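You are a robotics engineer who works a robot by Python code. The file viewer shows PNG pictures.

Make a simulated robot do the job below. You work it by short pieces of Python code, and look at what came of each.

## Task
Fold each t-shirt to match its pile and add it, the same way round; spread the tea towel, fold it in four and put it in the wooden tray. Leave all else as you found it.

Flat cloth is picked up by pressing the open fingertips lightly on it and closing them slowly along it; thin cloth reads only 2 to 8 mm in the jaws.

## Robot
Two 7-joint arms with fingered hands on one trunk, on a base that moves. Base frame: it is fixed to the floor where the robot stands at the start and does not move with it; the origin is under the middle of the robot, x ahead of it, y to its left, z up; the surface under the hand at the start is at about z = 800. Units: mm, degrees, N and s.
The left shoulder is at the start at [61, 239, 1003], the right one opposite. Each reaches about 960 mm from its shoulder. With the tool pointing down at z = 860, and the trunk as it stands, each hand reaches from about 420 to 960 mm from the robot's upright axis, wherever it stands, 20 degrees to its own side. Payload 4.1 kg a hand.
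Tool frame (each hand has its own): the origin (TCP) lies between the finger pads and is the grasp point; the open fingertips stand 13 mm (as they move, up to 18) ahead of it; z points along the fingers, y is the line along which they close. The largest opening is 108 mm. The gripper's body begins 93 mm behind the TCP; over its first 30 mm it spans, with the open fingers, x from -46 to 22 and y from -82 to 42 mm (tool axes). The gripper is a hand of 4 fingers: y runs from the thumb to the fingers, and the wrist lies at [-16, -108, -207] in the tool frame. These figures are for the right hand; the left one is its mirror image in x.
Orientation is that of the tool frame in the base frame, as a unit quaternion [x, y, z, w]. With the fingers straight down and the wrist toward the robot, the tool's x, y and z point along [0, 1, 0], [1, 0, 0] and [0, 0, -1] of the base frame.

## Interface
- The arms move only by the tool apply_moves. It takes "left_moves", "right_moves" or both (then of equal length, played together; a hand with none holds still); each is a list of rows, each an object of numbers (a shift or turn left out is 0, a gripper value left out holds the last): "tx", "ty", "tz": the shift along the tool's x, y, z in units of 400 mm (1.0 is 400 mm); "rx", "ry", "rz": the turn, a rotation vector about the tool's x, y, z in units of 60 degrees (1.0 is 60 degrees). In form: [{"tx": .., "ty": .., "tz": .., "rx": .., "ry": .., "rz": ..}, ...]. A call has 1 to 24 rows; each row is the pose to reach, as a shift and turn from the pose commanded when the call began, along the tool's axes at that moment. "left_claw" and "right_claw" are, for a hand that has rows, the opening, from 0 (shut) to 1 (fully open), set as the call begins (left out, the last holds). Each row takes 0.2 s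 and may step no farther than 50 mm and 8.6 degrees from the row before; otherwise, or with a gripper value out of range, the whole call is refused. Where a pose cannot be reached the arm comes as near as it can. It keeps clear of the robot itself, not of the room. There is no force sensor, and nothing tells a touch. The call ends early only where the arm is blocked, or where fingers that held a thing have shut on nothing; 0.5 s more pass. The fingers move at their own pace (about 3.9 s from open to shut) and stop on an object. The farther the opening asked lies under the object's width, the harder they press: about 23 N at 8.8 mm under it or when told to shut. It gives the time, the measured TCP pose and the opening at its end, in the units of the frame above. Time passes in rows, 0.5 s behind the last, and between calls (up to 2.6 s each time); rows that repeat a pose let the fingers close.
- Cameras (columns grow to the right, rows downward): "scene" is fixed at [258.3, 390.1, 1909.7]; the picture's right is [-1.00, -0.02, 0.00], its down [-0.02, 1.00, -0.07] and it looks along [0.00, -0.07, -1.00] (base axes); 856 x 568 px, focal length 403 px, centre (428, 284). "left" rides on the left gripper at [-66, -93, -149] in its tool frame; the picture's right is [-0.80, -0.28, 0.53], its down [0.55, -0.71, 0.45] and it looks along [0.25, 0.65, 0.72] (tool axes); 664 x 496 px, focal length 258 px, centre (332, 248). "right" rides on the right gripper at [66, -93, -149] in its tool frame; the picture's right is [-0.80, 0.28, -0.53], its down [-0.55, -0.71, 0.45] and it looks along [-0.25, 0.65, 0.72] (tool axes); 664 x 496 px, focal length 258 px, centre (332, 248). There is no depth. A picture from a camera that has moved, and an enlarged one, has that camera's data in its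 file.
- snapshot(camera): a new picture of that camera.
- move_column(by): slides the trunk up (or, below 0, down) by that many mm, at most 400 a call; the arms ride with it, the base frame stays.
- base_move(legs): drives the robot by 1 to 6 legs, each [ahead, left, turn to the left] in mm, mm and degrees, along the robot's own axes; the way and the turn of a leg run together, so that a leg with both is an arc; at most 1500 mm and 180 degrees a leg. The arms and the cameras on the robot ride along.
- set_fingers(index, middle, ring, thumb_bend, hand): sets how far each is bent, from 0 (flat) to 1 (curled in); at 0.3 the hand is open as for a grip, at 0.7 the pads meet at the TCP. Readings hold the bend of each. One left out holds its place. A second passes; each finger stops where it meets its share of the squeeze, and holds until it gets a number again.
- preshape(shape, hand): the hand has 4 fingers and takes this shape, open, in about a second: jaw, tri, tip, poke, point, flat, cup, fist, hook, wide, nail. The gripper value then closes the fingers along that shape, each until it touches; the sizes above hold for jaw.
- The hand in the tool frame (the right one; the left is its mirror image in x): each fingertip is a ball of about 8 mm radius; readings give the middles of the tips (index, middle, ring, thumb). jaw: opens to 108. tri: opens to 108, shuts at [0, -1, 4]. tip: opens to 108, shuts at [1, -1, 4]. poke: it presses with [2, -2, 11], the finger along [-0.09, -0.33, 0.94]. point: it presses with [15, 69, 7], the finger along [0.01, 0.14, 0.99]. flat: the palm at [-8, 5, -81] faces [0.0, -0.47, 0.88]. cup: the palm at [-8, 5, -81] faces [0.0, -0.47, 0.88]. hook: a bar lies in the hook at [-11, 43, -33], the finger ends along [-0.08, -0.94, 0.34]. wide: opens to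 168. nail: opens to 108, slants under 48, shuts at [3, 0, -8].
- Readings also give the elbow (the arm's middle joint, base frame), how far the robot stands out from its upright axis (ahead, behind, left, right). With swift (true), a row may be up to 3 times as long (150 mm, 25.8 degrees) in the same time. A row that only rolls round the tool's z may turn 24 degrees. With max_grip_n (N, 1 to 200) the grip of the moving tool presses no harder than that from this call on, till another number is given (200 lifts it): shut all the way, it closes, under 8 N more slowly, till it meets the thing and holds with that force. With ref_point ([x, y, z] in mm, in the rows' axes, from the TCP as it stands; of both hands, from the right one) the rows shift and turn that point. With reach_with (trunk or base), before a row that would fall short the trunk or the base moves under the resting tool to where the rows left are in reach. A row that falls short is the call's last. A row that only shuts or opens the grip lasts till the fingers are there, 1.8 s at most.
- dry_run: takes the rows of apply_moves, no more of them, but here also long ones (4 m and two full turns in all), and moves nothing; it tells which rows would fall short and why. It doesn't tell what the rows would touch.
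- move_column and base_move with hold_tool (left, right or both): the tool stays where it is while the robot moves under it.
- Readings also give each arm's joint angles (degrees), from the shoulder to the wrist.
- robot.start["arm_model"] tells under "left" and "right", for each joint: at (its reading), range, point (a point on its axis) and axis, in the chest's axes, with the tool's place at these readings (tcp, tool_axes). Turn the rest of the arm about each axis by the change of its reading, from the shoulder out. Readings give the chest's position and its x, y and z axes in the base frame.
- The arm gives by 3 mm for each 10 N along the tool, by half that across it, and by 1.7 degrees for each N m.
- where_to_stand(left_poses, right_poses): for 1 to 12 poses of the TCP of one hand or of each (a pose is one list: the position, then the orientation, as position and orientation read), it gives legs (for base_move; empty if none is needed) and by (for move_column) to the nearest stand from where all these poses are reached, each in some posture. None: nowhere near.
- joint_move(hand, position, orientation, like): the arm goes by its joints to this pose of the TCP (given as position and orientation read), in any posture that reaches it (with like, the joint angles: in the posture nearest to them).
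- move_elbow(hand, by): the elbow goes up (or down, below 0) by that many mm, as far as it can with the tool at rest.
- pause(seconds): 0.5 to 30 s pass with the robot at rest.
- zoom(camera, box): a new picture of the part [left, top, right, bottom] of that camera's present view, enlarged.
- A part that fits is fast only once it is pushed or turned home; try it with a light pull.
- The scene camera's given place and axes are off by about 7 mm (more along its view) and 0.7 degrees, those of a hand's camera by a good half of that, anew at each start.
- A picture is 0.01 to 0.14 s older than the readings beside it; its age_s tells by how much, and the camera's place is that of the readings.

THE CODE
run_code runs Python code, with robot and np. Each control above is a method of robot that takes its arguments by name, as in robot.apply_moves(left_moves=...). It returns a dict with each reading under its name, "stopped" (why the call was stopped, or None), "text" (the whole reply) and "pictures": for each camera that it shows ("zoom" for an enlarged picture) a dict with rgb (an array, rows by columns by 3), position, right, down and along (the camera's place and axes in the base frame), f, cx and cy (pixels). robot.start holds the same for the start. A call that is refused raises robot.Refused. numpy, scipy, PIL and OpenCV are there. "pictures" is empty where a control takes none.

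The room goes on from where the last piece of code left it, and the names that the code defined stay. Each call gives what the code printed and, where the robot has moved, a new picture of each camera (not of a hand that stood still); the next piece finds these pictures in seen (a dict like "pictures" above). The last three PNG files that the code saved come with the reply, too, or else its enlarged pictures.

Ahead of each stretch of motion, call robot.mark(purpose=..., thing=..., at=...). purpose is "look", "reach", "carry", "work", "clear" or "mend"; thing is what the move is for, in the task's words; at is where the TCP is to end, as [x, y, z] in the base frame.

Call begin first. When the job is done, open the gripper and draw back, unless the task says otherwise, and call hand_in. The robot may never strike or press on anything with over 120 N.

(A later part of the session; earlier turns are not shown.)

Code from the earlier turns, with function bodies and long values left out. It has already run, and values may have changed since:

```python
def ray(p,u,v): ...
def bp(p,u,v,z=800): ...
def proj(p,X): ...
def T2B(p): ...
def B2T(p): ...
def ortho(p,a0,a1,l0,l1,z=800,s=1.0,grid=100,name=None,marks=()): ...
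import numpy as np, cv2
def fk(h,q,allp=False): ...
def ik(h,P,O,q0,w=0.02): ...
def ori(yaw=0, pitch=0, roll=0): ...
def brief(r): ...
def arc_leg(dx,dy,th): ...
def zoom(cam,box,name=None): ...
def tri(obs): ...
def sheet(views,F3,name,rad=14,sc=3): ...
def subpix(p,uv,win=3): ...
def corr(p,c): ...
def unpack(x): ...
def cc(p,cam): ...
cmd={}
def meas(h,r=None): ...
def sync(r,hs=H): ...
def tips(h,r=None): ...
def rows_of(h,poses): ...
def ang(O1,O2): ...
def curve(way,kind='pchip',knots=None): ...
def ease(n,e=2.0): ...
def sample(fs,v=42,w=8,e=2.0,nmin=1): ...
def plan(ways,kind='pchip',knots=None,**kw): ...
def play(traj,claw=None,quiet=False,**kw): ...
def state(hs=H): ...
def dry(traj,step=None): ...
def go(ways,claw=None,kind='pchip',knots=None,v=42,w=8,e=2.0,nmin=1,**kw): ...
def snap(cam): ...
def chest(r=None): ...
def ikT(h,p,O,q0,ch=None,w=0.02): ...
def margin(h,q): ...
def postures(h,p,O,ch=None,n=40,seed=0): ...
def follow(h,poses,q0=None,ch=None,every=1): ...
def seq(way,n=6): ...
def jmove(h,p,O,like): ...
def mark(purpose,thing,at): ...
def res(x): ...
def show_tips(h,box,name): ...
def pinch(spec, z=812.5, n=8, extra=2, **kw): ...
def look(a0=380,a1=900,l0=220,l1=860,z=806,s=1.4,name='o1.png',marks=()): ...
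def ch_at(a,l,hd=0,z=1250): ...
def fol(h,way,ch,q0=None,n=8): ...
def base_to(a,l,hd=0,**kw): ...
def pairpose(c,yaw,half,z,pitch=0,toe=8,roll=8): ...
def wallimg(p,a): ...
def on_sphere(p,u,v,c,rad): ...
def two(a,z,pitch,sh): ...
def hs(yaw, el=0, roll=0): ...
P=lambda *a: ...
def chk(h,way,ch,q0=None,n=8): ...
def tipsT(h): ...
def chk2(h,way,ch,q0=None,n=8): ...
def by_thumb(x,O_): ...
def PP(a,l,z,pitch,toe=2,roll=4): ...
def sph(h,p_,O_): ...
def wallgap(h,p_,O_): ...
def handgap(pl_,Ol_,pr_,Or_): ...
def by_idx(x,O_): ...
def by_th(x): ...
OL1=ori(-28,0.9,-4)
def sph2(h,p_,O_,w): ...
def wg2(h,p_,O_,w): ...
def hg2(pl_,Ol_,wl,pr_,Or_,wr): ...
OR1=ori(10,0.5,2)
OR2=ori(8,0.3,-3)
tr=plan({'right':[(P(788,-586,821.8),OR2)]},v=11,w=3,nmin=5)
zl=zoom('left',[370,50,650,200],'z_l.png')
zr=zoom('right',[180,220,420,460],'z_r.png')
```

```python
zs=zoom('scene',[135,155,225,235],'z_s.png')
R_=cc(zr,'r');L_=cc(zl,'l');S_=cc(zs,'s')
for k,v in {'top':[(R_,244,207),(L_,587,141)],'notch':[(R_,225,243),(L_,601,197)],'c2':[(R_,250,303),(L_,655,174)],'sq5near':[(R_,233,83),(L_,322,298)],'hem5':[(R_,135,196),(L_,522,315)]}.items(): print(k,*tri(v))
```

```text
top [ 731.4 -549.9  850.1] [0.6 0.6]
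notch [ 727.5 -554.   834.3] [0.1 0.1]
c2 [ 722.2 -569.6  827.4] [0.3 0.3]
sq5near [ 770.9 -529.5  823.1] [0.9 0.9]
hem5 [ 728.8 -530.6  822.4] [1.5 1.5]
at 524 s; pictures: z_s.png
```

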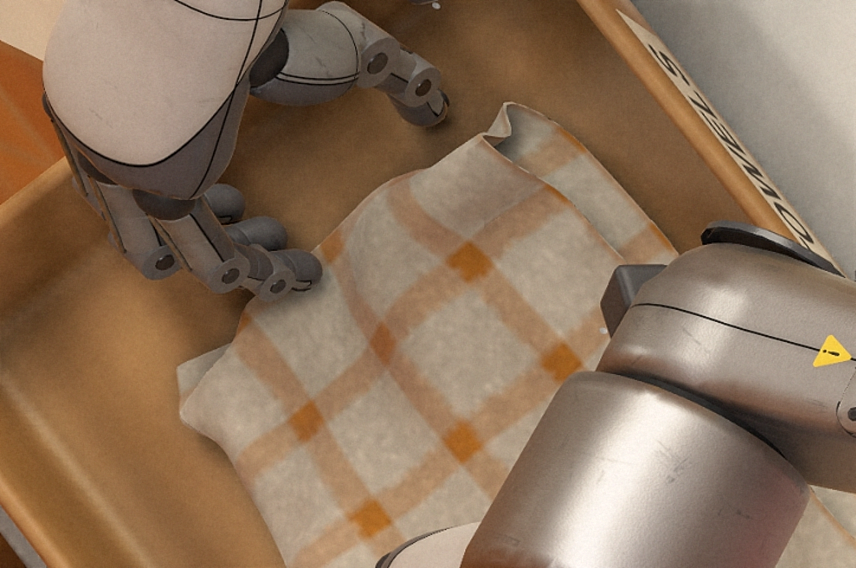

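```python
Oa=ori(10,1.5,4); Ob=ori(9,1.4,0)
arc=[(P(785,-584,850),ori(8,1,-1)),(P(775,-548,874),ori(9,1,2)),(P(767,-504,856),Oa),(P(766,-497,823.2),Oa)]
stroke=[(P(766,-545,822.2),ori(9.5,1.4,2)),(P(765,-586,820.8),Ob)]
pl,Ol=meas('left'); allw=[cmd['right']]+arc+stroke
for i in range(len(allw)-1):
    s_=seq(allw[i:i+2],5)
    print(allw[i+1][0],min(hg2(pl,Ol,79,p_,O_,40)[0] for p_,O_ in s_),min(wg2('right',p_,O_,40)[0] for p_,O_ in s_))
tr=plan({'right':arc},v=24,w=5)
assert 'every row' in dry(tr)['text']
mark('mend','tea towel: stroke the standing fold down',stroke[-1][0])
r=play(tr,claw={'right':38}); print(np.round(tips('right'),1))
zl=zoom('left',[370,50,660,260],'z_l.png')
```

```text
[ 785. -584.  850.] 96.9 12.2
[ 775. -548.  874.] 84.9 22.5
[ 767. -504.  856.] 48.6 59.2
[ 766.  -497.   823.2] 36.8 47.2
[ 766.  -545.   822.2] 44.4 46.8
[ 765.  -586.   820.8] 82.8 11.2
every row is in reach
right fingertips at the last pose, as now bent (base frame): [[925.0, 143.0, 821.0], [939.0, 132.0, 820.0], [953.0, 121.0, 822.0], [885.0, 77.0, 819.0]]
t526.3 right [ 766.  -496.6  823.1] err [ 0.   0.4 -0.1] 0.3deg w 38.2 tipz [820.5 818.3 821.9 819.2] q [55, 22, -48, 84, 30, -73, 50]
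[[ 792.3 -484.   820.5]
 [ 793.6 -501.7  818.3]
 [ 797.5 -519.6  821.9]
 [ 738.7 -502.6  819.2]]
at 526 s; pictures: scene, right, z_l.png
```

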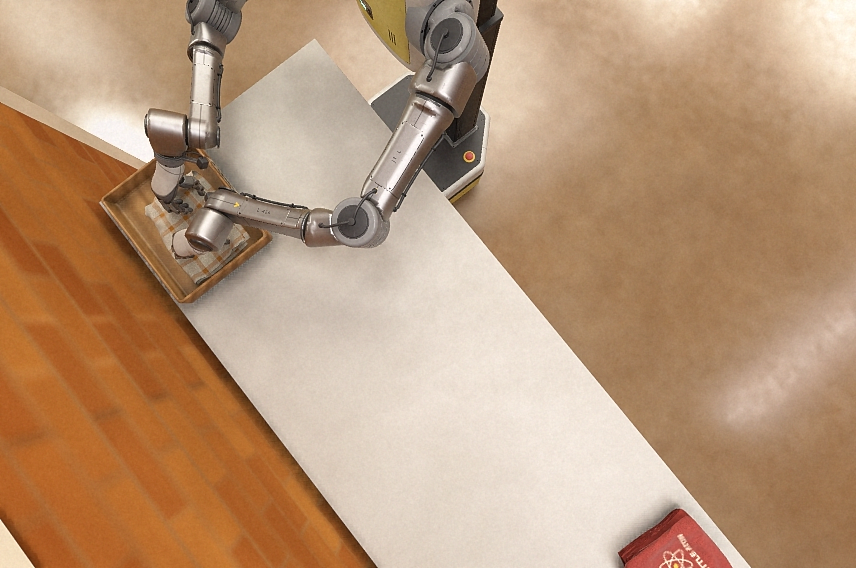

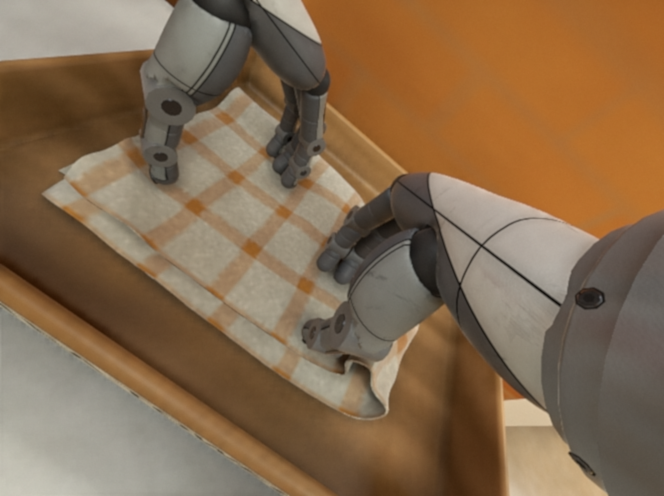

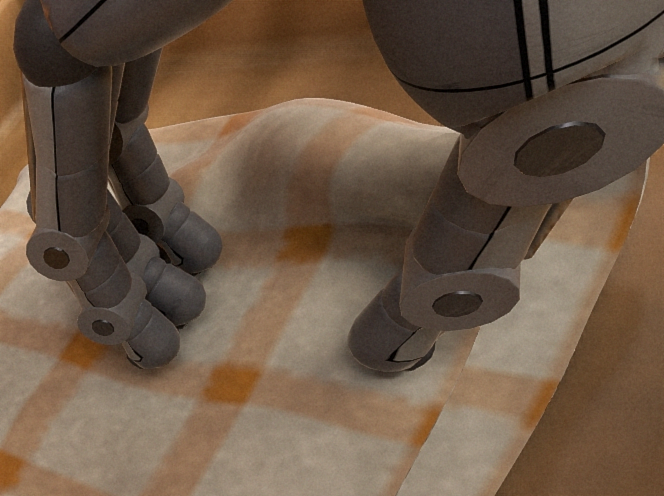

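```python
tr1=plan({'right':stroke},v=12,w=3,nmin=7)
r=play(tr1)
up=[(P(764,-586,850),Ob),(P(745,-596,900),ori(16,6,0))]
r=play(plan({'right':up},v=26,w=5))
zl=zoom('left',[370,50,664,260],'z_l.png'); zr=zoom('right',[60,120,400,400],'z_r.png'); look(690,920,-660,-450,z=812,s=4.5)
```

```text
t528.8 right [ 765.2 -585.4  820.7] err [ 0.2  0.6 -0.1] 0.3deg w 37.4 tipz [817.6 816.6 821.  817.1] q [52, 31, -47, 89, 31, -73, 47]
t530.3 right [ 744.9 -596.4  900.2] err [-0.1 -0.4  0.2] 0.3deg w 38.7 tipz [899.2 898.3 902.9 894.4] q [52, 37, -43, 101, 36, -76, 42]
at 530 s; pictures: scene, right, z_l.png, z_r.png, o1.png
```

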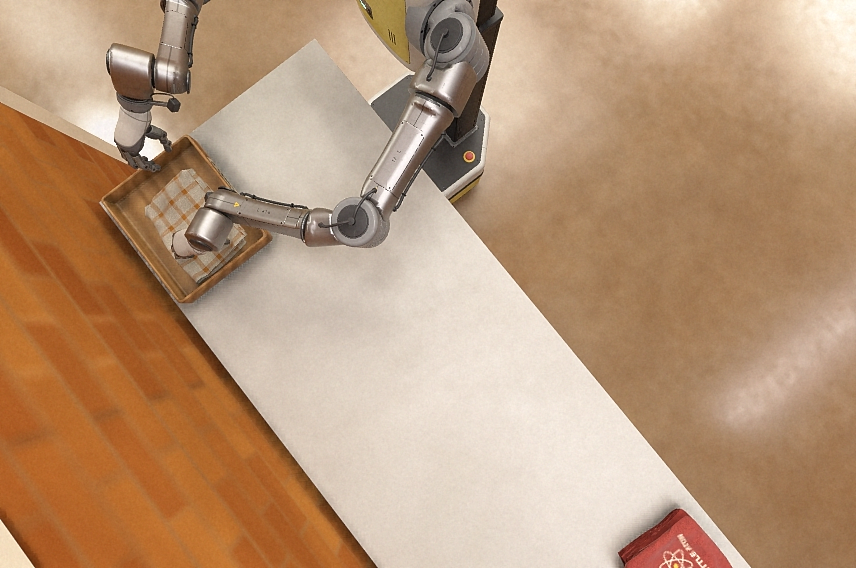

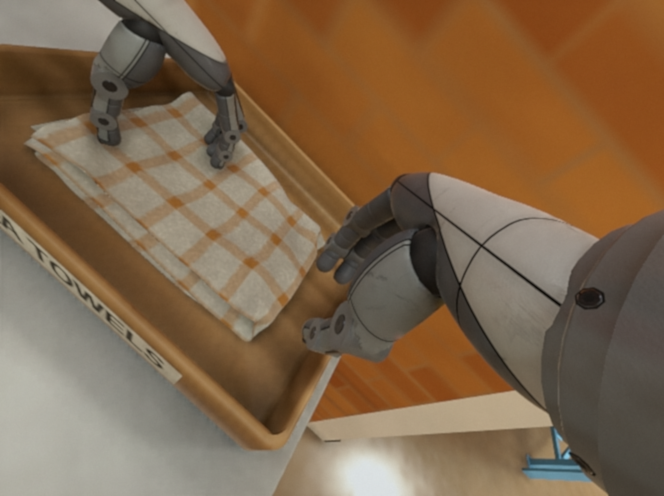

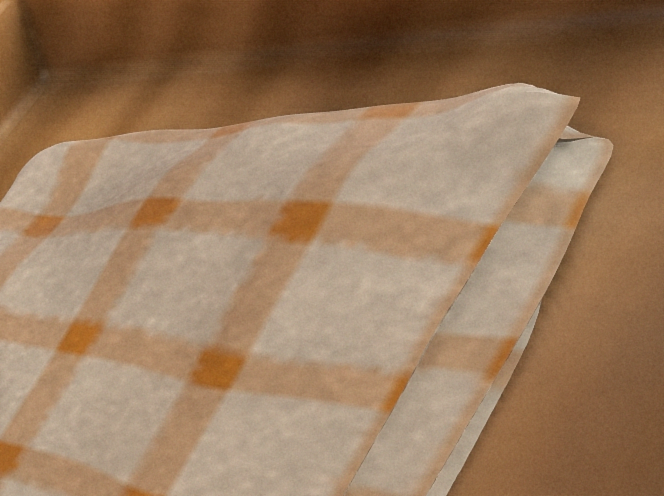

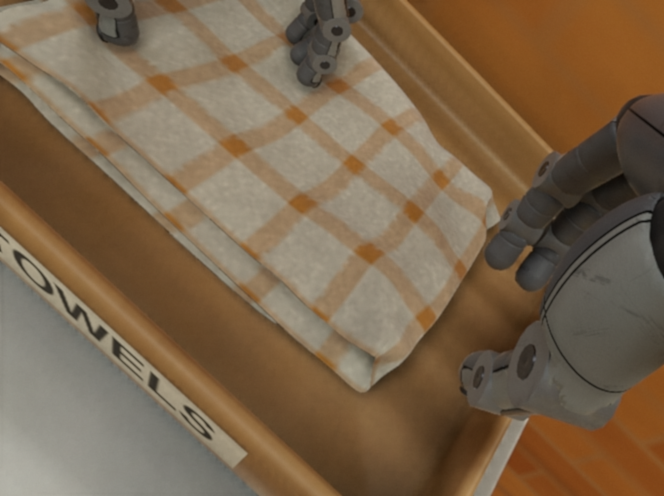

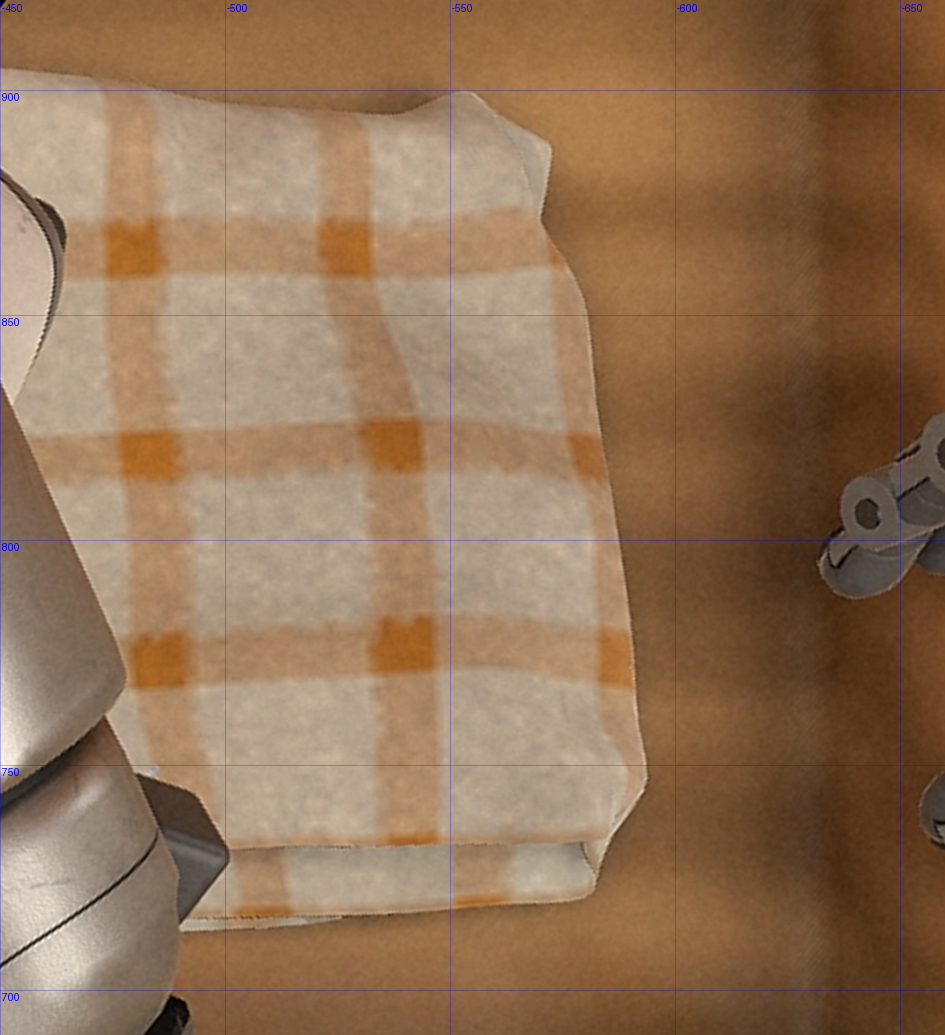

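```python
R_=cc(zr,'r');L_=cc(zl,'l')
for k,v in {'top':[(R_,377,357),(L_,578,97)],'sq5n':[(R_,370,252),(L_,303,221)],'sq5m':[(R_,413,211),(L_,156,211)],'sq5f':[(R_,442,177),(L_,40,224)],'sq4n':[(R_,301,204),(L_,216,368)],'sq4m':[(R_,353,164),(L_,81,337)]}.items(): print(k,*tri(v))
wl=[(P(805,-383,860),OL1),(P(760,-345,925),ori(-32,8,-2)),(P(620,-215,990),ori(-38,18,0))]
wr=[(P(738,-604,915),ori(18,7,0)),(P(705,-635,948),ori(25,11,0)),(P(630,-680,985),ori(30,16,0))]
tr=plan({'left':wl,'right':wr},v=34,w=6)
d=dry(tr); print(d['text'][:200]); assert 'every row' in d['text']
mark('clear','tea towel in the wooden tray',wl[-1][0])
r=play(tr,claw={'right':100})
look(640,980,-680,-260,z=812,s=3.0)
zl=zoom('left',[300,130,520,340],'z_l.png'); zr=zoom('right',[60,70,340,330],'z_r.png')
```

```text
top [ 731.4 -575.   827. ] [0.4 0.4]
sq5n [ 773.4 -531.5  824. ] [0. 0.]
sq5m [ 817.  -527.9  826. ] [0.4 0.4]
sq5f [ 863.4 -520.2  821.9] [0.3 0.3]
sq4n [ 773.4 -484.1  812.4] [1.4 1.4]
sq4m [ 817.1 -479.4  817.2] [0.6 0.6]
every row is in reach
left fingertips at the last pose, as now bent (base frame): [[661.0, 225.0, 1000.0], [661.0, 244.0, 1000.0], [659.0, 261.0, 1004.0], [570.0, 237.0, 972.0]]
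right fingertips at the last pose, as now bent (base frame): [[919.0, -91.0, 988.0], [937.0, -98.0, 988.0], [953.0, -104.0, 992.0], [912.0, -143.0, 975.0]]
every row is in reach
left fingertips at the last pose, as now bent (base frame): [[661.0, 225.0, 1000.0], [661.0, 244.0, 1000.0], [659.0, 261.0, 1004.0], [570.0, 237.0, 972.0]]
right fingertips at th
t533.9 left [ 620.4 -214.6  989.2] err [ 0.4  0.4 -0.8] 0.3deg w 79.8 tipz [ 999.7 1000.3 1003.6  971.8] q [57, 86, -60, 128, 61, -32, 36]
t533.9 right [ 629.7 -679.6  984.6] err [-0.3  0.4 -0.4] 0.1deg w 98.3 tipz [ 996.8  997.4 1000.3  966.9] q [38, 59, -27, 129, 51, -68, 34]
at 534 s; pictures: scene, right, left, o1.png, z_l.png, z_r.png
```

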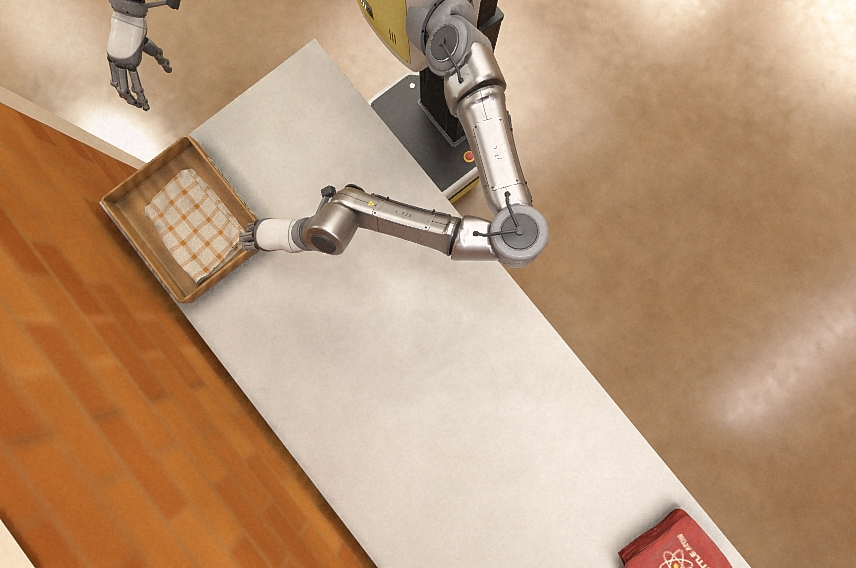

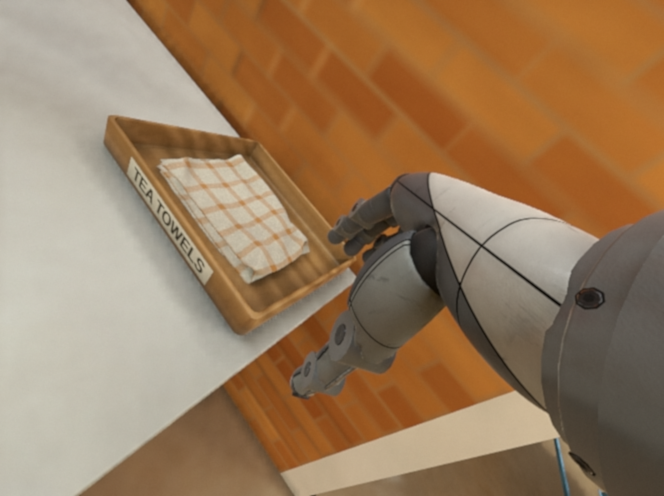

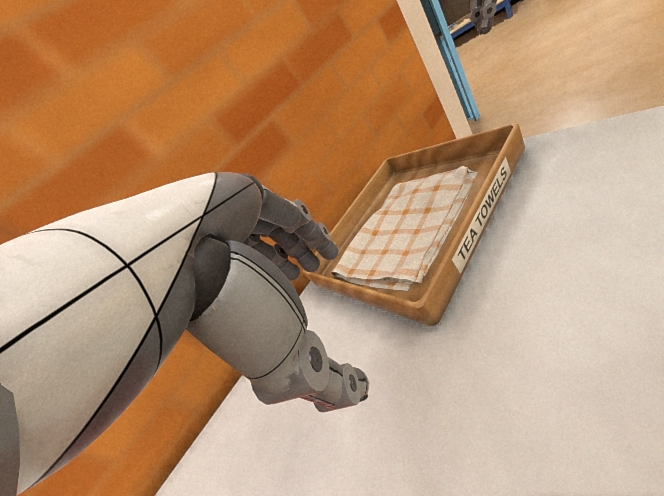

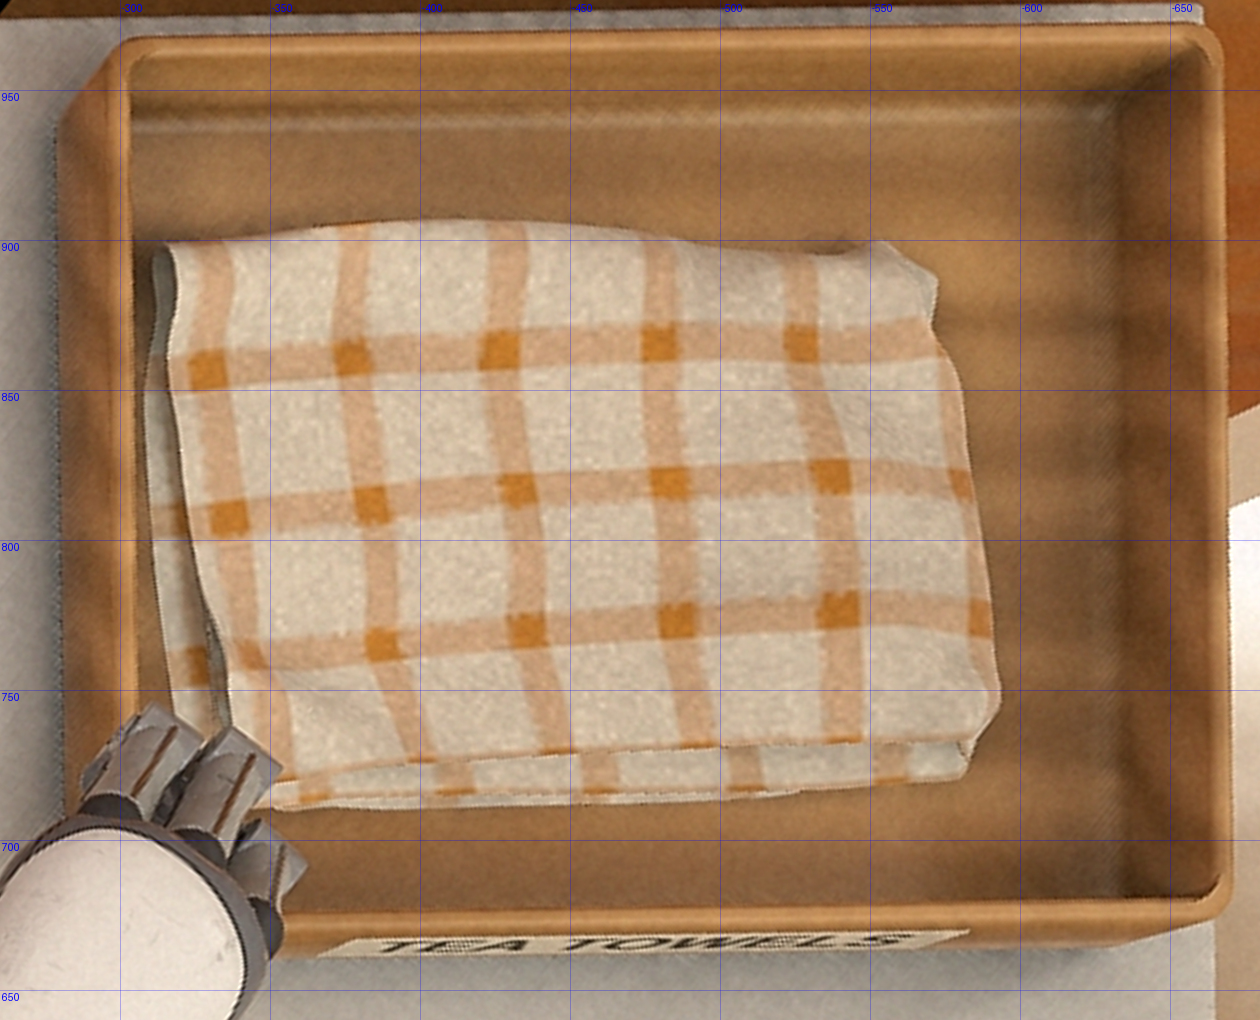

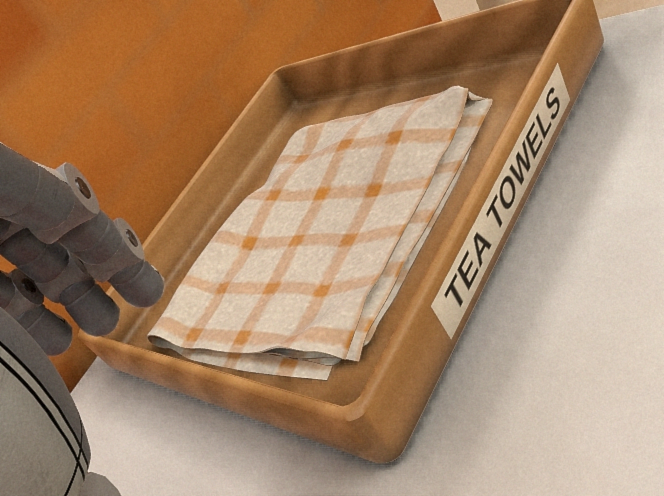

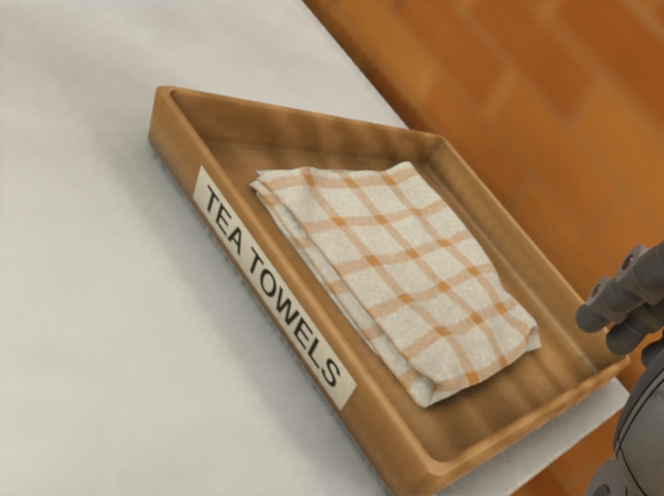

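Request:
hand_in()

```text
Handed in.
```

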